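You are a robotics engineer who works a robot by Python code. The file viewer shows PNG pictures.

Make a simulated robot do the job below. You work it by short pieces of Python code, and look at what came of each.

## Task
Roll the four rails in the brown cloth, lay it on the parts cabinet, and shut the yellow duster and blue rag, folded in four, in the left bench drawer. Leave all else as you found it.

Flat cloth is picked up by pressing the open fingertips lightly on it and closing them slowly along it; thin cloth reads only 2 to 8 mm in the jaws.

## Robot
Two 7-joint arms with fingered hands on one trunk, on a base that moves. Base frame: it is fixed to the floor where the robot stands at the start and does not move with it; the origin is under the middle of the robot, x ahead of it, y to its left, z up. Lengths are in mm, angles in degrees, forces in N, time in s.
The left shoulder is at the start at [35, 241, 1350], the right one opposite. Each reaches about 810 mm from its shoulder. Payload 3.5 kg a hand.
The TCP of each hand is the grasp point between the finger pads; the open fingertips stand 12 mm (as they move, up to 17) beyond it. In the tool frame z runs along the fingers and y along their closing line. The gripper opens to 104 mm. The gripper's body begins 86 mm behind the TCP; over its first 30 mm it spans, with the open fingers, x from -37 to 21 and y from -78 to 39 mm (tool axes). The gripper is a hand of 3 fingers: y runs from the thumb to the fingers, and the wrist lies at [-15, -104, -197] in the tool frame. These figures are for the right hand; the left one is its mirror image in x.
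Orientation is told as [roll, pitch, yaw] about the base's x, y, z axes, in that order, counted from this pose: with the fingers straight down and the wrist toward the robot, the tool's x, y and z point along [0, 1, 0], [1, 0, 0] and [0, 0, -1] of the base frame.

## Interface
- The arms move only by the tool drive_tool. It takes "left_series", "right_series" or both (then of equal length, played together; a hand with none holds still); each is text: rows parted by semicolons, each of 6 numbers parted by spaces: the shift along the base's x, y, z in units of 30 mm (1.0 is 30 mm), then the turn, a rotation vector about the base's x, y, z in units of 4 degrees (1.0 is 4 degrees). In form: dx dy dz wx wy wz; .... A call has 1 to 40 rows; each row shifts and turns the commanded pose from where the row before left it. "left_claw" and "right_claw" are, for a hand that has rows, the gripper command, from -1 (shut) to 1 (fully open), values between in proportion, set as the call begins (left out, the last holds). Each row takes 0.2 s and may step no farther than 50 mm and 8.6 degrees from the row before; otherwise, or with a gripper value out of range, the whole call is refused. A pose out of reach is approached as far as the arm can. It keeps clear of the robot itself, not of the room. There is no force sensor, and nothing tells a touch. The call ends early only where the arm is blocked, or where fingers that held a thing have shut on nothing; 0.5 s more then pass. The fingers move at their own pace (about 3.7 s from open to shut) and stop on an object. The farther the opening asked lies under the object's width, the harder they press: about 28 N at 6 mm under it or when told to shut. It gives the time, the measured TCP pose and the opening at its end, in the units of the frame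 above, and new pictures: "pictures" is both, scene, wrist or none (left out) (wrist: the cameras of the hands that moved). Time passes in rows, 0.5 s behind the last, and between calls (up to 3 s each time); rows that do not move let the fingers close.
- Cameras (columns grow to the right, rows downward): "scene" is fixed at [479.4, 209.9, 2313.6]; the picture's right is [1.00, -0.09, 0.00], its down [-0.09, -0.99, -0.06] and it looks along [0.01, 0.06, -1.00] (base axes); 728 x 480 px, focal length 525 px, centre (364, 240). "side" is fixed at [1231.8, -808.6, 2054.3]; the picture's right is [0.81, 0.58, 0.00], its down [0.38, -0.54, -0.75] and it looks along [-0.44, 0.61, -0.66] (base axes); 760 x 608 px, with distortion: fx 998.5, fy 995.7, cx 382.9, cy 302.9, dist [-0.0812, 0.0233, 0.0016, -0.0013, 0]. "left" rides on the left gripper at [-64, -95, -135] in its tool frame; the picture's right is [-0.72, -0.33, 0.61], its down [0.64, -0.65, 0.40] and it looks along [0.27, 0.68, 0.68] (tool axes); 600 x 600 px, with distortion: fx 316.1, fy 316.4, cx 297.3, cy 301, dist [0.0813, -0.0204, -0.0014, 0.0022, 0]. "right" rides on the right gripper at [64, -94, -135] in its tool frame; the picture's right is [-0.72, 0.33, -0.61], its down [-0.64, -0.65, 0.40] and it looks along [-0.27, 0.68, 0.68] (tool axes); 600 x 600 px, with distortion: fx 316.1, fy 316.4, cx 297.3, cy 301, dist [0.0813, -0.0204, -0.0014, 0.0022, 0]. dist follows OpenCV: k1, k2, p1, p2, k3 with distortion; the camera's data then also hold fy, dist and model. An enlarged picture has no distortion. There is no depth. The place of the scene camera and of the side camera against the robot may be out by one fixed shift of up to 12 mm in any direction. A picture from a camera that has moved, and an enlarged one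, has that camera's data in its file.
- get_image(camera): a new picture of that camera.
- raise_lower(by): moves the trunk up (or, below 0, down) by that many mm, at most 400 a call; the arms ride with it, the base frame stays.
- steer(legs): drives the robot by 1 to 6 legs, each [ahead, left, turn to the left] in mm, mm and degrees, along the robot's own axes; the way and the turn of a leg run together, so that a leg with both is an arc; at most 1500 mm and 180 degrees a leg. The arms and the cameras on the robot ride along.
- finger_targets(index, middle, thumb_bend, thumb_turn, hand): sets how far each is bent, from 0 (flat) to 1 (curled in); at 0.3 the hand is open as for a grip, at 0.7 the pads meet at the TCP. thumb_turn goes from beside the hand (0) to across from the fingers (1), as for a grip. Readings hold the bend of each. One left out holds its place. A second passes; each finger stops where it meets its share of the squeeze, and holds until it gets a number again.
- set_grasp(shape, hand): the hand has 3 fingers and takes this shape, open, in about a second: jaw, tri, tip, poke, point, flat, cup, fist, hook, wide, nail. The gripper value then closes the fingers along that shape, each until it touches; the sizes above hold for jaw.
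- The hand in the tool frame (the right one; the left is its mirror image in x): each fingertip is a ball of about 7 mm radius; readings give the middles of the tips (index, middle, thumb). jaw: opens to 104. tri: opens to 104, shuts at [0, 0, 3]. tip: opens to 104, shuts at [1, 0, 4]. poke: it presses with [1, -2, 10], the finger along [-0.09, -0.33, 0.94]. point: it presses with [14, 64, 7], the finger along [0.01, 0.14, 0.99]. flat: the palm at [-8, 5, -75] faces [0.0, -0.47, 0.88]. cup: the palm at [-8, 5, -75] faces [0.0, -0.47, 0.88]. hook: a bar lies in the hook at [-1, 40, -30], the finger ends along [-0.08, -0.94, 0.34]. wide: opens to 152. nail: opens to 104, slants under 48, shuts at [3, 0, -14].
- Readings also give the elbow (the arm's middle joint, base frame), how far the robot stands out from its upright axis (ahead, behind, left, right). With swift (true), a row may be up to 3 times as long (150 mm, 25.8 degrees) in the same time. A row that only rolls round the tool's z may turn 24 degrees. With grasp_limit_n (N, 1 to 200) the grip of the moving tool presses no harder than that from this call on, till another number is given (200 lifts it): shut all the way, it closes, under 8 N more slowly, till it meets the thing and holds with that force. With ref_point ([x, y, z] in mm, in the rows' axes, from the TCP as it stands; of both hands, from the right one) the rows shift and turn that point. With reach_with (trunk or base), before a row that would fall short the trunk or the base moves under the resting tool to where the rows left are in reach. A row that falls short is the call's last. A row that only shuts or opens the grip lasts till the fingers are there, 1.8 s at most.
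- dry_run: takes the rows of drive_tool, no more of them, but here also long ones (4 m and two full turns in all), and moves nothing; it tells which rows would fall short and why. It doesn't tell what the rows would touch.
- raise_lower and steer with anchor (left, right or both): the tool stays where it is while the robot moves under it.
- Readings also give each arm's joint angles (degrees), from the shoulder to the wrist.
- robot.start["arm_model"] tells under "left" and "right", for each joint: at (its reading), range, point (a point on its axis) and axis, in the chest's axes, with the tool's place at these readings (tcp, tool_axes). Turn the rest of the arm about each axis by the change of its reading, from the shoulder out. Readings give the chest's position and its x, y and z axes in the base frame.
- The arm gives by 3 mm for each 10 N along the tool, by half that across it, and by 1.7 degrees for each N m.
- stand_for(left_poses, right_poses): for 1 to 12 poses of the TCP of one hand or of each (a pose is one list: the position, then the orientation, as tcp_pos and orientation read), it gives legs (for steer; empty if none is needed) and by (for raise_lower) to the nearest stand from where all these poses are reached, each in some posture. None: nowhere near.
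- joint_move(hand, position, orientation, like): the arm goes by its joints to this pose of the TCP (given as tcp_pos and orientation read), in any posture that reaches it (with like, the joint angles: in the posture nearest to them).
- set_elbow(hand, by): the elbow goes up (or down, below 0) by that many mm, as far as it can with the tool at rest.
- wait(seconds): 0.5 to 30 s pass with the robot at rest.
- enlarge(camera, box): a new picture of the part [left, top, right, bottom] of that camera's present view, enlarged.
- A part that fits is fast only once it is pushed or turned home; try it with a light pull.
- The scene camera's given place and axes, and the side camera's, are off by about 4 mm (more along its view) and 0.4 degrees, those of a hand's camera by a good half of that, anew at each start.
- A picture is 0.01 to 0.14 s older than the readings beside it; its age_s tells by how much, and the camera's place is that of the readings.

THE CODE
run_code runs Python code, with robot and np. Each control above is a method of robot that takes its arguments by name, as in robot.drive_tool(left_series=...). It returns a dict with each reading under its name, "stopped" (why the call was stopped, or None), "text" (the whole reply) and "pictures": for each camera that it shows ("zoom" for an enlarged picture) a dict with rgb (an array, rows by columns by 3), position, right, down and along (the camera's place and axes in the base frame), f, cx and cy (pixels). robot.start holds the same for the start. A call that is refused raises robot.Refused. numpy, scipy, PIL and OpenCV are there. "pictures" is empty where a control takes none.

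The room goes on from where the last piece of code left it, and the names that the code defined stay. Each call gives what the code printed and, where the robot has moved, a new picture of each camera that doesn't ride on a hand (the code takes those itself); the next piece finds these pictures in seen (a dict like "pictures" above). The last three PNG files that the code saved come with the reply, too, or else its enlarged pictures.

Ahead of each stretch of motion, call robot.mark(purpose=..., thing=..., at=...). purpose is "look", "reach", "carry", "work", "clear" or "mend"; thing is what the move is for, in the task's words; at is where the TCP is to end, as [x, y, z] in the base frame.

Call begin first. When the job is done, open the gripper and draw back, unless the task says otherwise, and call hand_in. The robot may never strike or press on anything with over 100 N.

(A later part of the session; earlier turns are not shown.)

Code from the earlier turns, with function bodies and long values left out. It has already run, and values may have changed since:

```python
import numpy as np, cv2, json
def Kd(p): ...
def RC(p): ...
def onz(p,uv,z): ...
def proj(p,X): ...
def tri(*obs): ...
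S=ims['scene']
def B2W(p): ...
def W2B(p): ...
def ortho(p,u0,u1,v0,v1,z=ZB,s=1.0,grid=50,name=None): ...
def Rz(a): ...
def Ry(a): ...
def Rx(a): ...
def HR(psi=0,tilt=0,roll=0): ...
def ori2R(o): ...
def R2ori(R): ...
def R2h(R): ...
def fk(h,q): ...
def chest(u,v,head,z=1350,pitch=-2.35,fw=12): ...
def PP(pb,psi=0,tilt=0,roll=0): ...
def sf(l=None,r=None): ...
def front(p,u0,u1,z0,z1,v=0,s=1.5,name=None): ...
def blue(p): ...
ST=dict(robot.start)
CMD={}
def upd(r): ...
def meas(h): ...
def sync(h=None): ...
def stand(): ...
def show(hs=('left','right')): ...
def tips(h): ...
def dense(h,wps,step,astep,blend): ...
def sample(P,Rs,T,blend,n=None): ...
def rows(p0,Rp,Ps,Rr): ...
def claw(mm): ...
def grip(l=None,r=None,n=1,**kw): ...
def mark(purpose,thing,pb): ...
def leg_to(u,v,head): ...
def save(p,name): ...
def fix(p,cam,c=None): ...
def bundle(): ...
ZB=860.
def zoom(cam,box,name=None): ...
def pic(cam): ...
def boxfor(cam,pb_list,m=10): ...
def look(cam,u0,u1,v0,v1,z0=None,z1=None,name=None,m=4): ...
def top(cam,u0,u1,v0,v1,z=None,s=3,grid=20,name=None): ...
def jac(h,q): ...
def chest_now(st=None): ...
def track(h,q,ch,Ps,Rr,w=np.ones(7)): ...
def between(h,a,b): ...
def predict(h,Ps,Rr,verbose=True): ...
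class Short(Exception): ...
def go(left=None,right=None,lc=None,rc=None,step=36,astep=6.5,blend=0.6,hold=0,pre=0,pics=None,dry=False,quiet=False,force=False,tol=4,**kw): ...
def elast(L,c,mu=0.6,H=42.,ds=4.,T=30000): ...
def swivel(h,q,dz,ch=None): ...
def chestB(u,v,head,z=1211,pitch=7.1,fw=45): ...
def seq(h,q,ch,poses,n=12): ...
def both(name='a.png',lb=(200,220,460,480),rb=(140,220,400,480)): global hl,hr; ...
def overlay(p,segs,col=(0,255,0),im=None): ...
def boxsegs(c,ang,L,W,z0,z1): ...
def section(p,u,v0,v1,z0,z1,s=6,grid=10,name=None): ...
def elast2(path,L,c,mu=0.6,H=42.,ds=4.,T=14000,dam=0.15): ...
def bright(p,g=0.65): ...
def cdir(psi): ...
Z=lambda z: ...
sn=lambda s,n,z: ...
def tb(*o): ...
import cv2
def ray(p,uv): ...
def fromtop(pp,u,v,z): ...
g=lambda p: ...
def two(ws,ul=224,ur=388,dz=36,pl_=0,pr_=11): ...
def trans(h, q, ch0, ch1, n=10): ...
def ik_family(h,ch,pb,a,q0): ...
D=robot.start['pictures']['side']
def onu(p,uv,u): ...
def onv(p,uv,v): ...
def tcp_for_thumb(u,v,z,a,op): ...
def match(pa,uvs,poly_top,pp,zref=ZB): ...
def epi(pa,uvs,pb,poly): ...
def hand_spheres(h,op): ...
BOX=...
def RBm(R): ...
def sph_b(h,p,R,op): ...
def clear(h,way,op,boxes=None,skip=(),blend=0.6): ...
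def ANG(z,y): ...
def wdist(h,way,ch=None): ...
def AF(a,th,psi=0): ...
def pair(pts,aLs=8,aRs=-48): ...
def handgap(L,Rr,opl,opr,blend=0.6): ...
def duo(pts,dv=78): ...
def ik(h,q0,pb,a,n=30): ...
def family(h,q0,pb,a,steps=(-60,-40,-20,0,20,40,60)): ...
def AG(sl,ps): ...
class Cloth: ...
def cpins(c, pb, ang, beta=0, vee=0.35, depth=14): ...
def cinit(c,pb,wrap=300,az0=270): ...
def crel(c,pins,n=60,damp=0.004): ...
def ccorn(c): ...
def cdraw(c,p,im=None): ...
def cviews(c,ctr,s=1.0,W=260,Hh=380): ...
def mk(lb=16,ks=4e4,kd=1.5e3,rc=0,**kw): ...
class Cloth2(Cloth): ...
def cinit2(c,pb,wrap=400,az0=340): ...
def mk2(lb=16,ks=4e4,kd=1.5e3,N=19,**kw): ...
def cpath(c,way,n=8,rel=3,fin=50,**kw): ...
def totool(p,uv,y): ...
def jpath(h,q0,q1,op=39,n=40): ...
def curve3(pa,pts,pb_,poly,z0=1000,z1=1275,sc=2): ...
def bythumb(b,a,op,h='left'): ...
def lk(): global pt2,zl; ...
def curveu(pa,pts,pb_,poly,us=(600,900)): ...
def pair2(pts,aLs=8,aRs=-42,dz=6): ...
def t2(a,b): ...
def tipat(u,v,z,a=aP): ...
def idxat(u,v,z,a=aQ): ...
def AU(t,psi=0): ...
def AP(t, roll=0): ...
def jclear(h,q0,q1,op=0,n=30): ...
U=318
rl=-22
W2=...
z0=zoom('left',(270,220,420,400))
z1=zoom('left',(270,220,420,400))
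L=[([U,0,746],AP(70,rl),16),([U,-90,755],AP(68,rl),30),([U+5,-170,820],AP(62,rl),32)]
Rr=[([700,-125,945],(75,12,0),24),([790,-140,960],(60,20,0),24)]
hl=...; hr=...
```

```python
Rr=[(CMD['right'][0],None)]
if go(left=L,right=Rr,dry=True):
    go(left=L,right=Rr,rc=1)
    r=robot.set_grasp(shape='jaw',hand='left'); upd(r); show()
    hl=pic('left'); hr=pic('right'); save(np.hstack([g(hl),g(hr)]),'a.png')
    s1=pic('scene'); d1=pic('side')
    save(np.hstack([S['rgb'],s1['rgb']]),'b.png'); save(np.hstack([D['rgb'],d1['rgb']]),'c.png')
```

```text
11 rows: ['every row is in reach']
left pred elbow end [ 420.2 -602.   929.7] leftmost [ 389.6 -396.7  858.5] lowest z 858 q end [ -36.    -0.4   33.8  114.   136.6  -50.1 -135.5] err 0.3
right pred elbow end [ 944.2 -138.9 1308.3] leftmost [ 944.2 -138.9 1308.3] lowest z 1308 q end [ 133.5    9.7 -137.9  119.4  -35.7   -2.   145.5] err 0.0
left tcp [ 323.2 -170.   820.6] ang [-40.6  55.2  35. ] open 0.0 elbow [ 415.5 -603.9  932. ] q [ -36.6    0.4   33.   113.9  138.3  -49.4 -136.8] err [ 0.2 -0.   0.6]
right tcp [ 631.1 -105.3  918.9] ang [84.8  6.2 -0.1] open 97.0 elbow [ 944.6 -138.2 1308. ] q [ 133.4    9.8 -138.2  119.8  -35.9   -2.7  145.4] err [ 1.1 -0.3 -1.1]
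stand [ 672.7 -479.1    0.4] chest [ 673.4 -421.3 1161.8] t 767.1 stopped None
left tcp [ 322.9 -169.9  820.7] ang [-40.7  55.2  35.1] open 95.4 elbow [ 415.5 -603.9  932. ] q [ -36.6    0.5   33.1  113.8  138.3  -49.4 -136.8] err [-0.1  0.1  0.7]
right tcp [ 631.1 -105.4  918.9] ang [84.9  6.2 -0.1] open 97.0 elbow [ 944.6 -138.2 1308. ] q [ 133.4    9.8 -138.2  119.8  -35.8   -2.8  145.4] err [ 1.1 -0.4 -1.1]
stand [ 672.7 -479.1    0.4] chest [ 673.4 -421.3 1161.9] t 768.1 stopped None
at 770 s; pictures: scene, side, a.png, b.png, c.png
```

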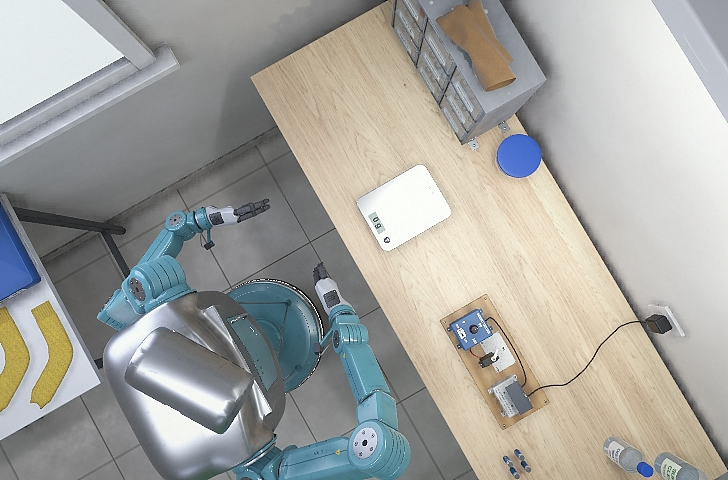

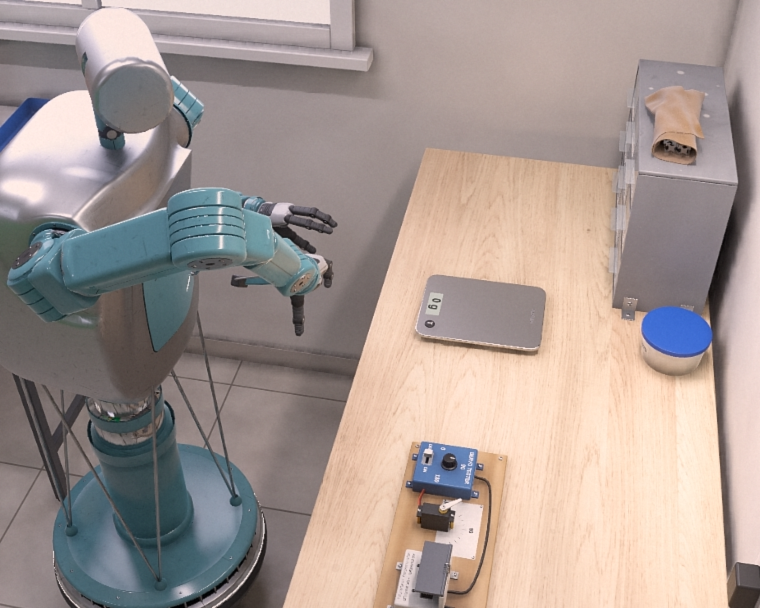

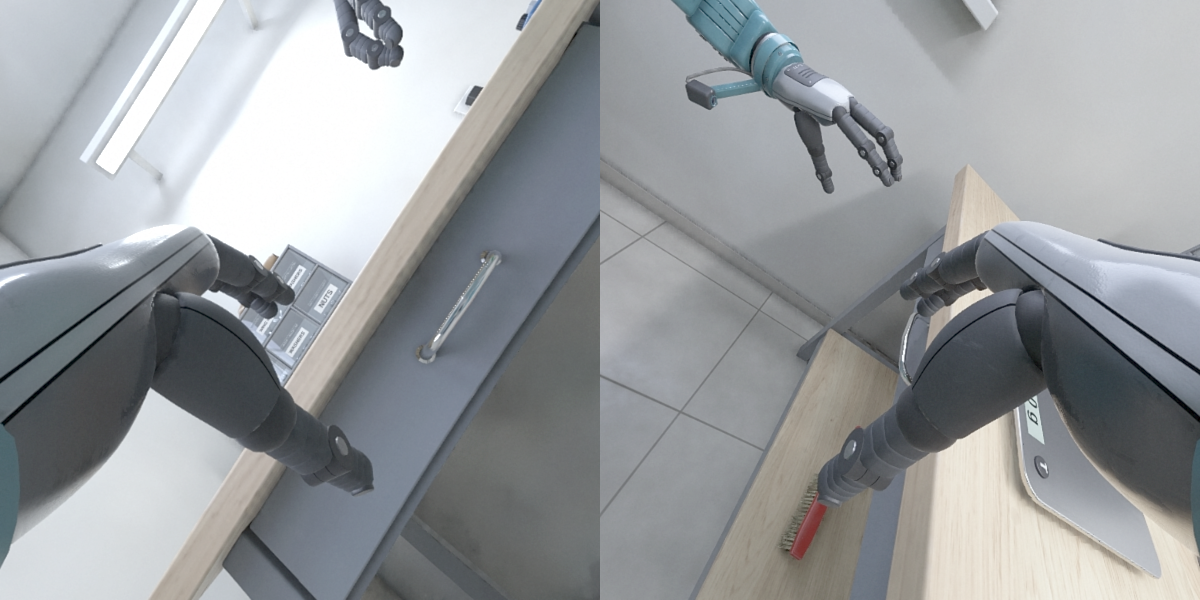

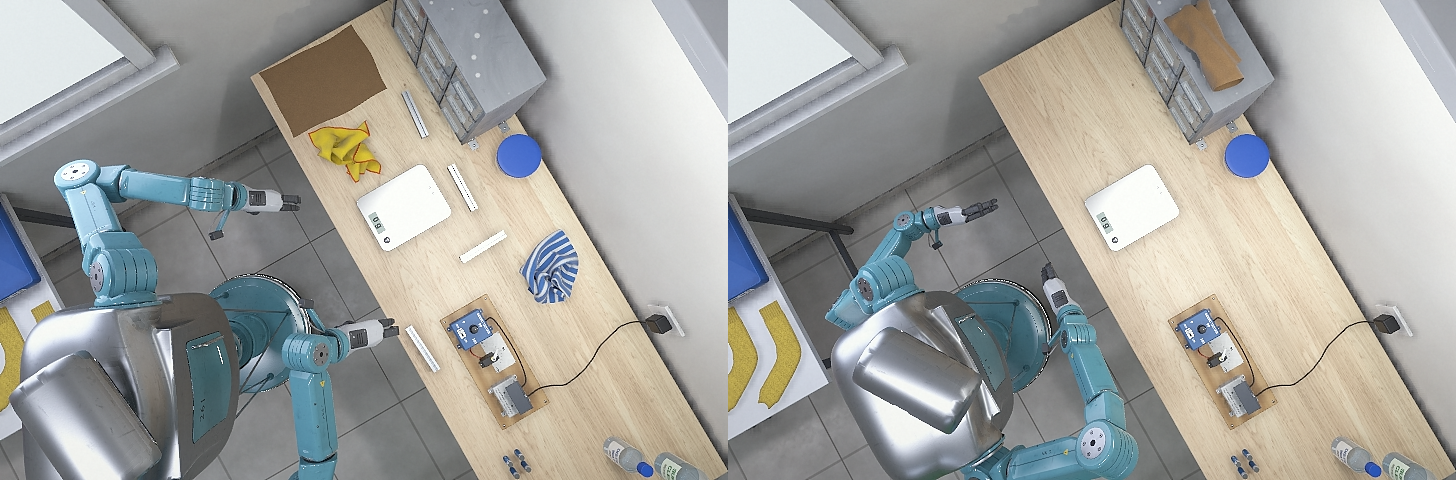

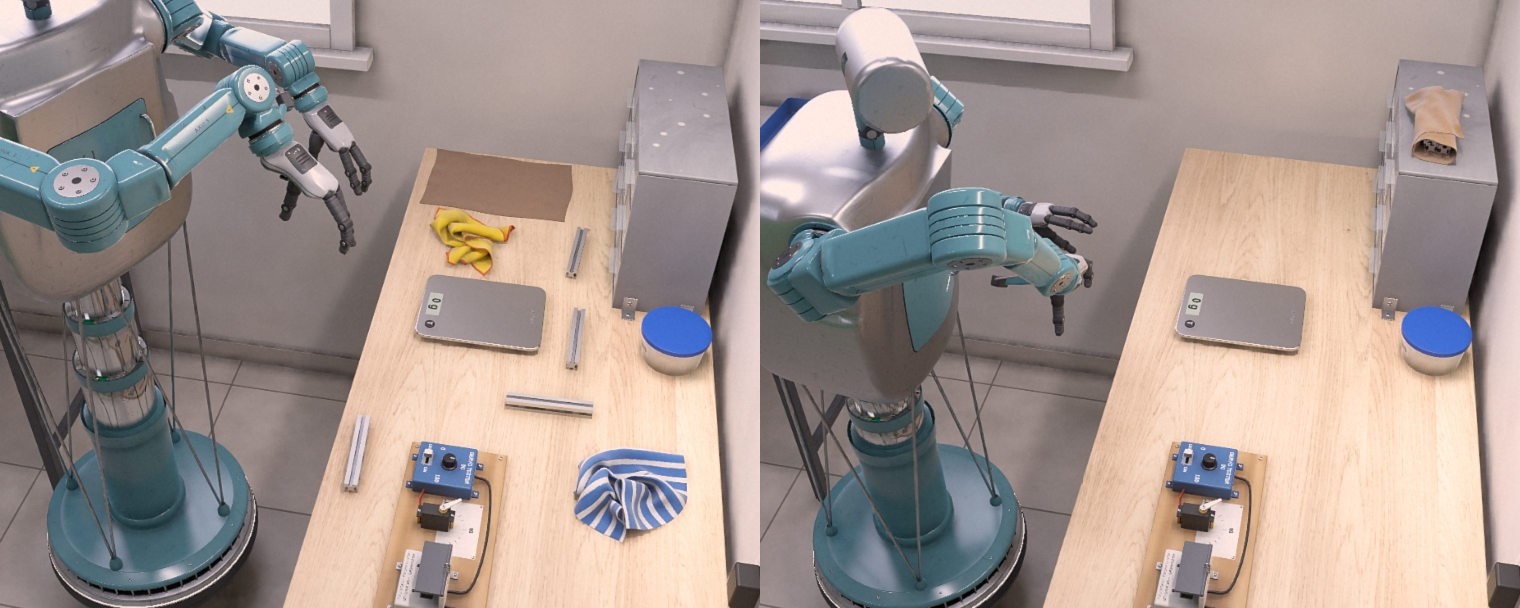

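```python
a=look('side',215,450,400,540,1159,1215,m=4); b=look('scene',215,450,400,540,1159,1215,m=4)
save(np.hstack([a['rgb'][:600],cv2.resize(b['rgb'],(910,600))]),'a.png')
zf=zoom('left',(390,230,530,380)); save(g(zf),'b.png')
print((onv(hl,(426,354),45)+[0,0,ZB]).round(1),(onv(hl,(490,259),45)+[0,0,ZB]).round(1))
```

```text
[380.1  45.  758.1] [505.9  45.  758.3]
at 773 s; pictures: a.png, b.png
```

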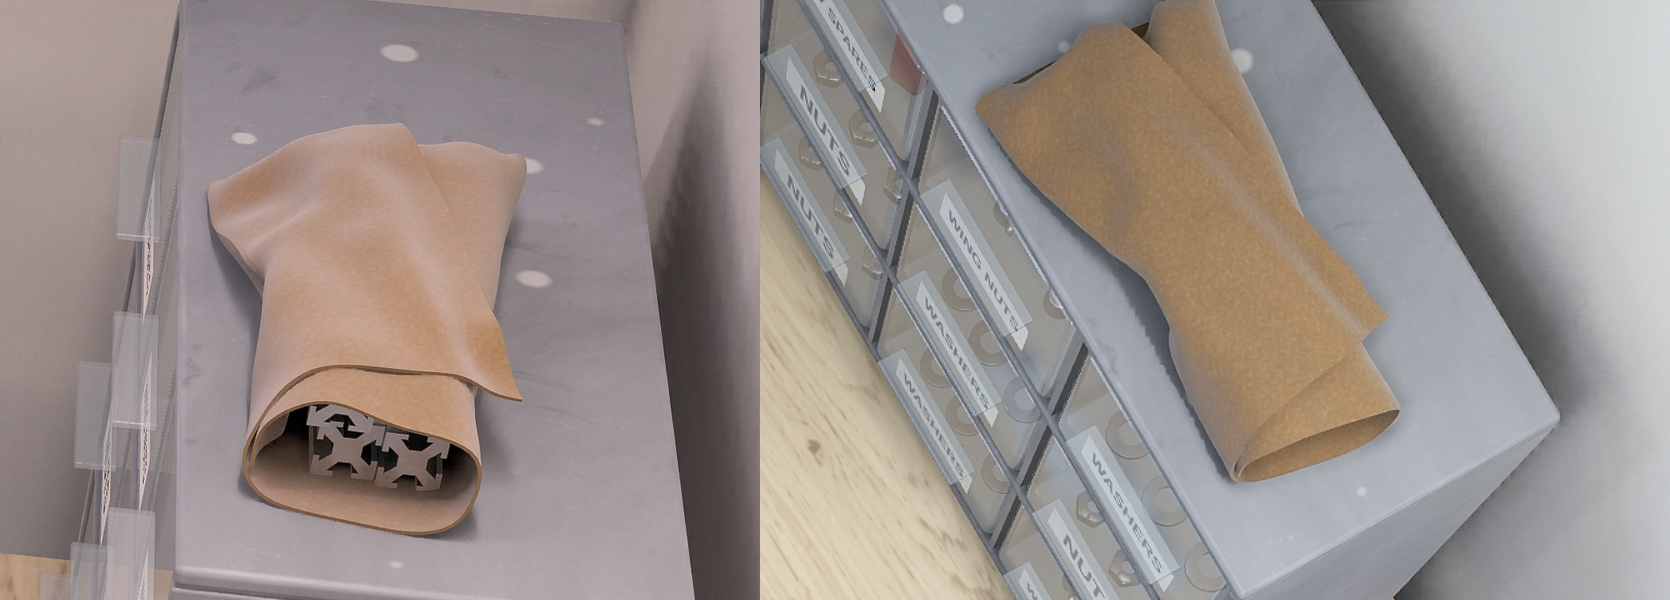

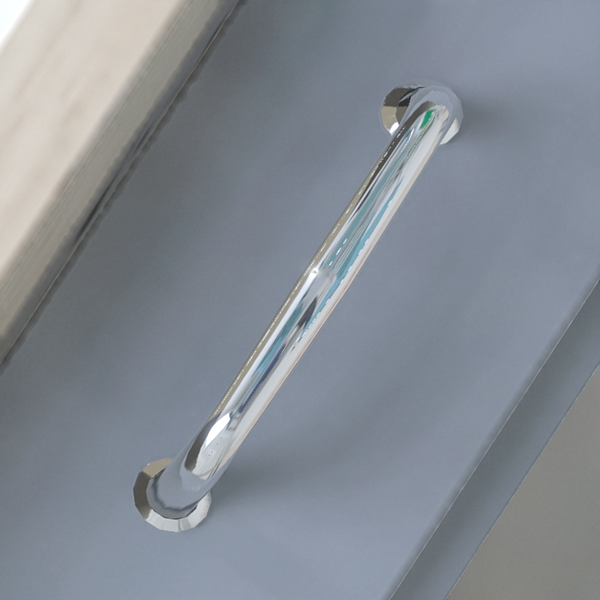

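Request:
hand_in()

```text
Handed in.
```

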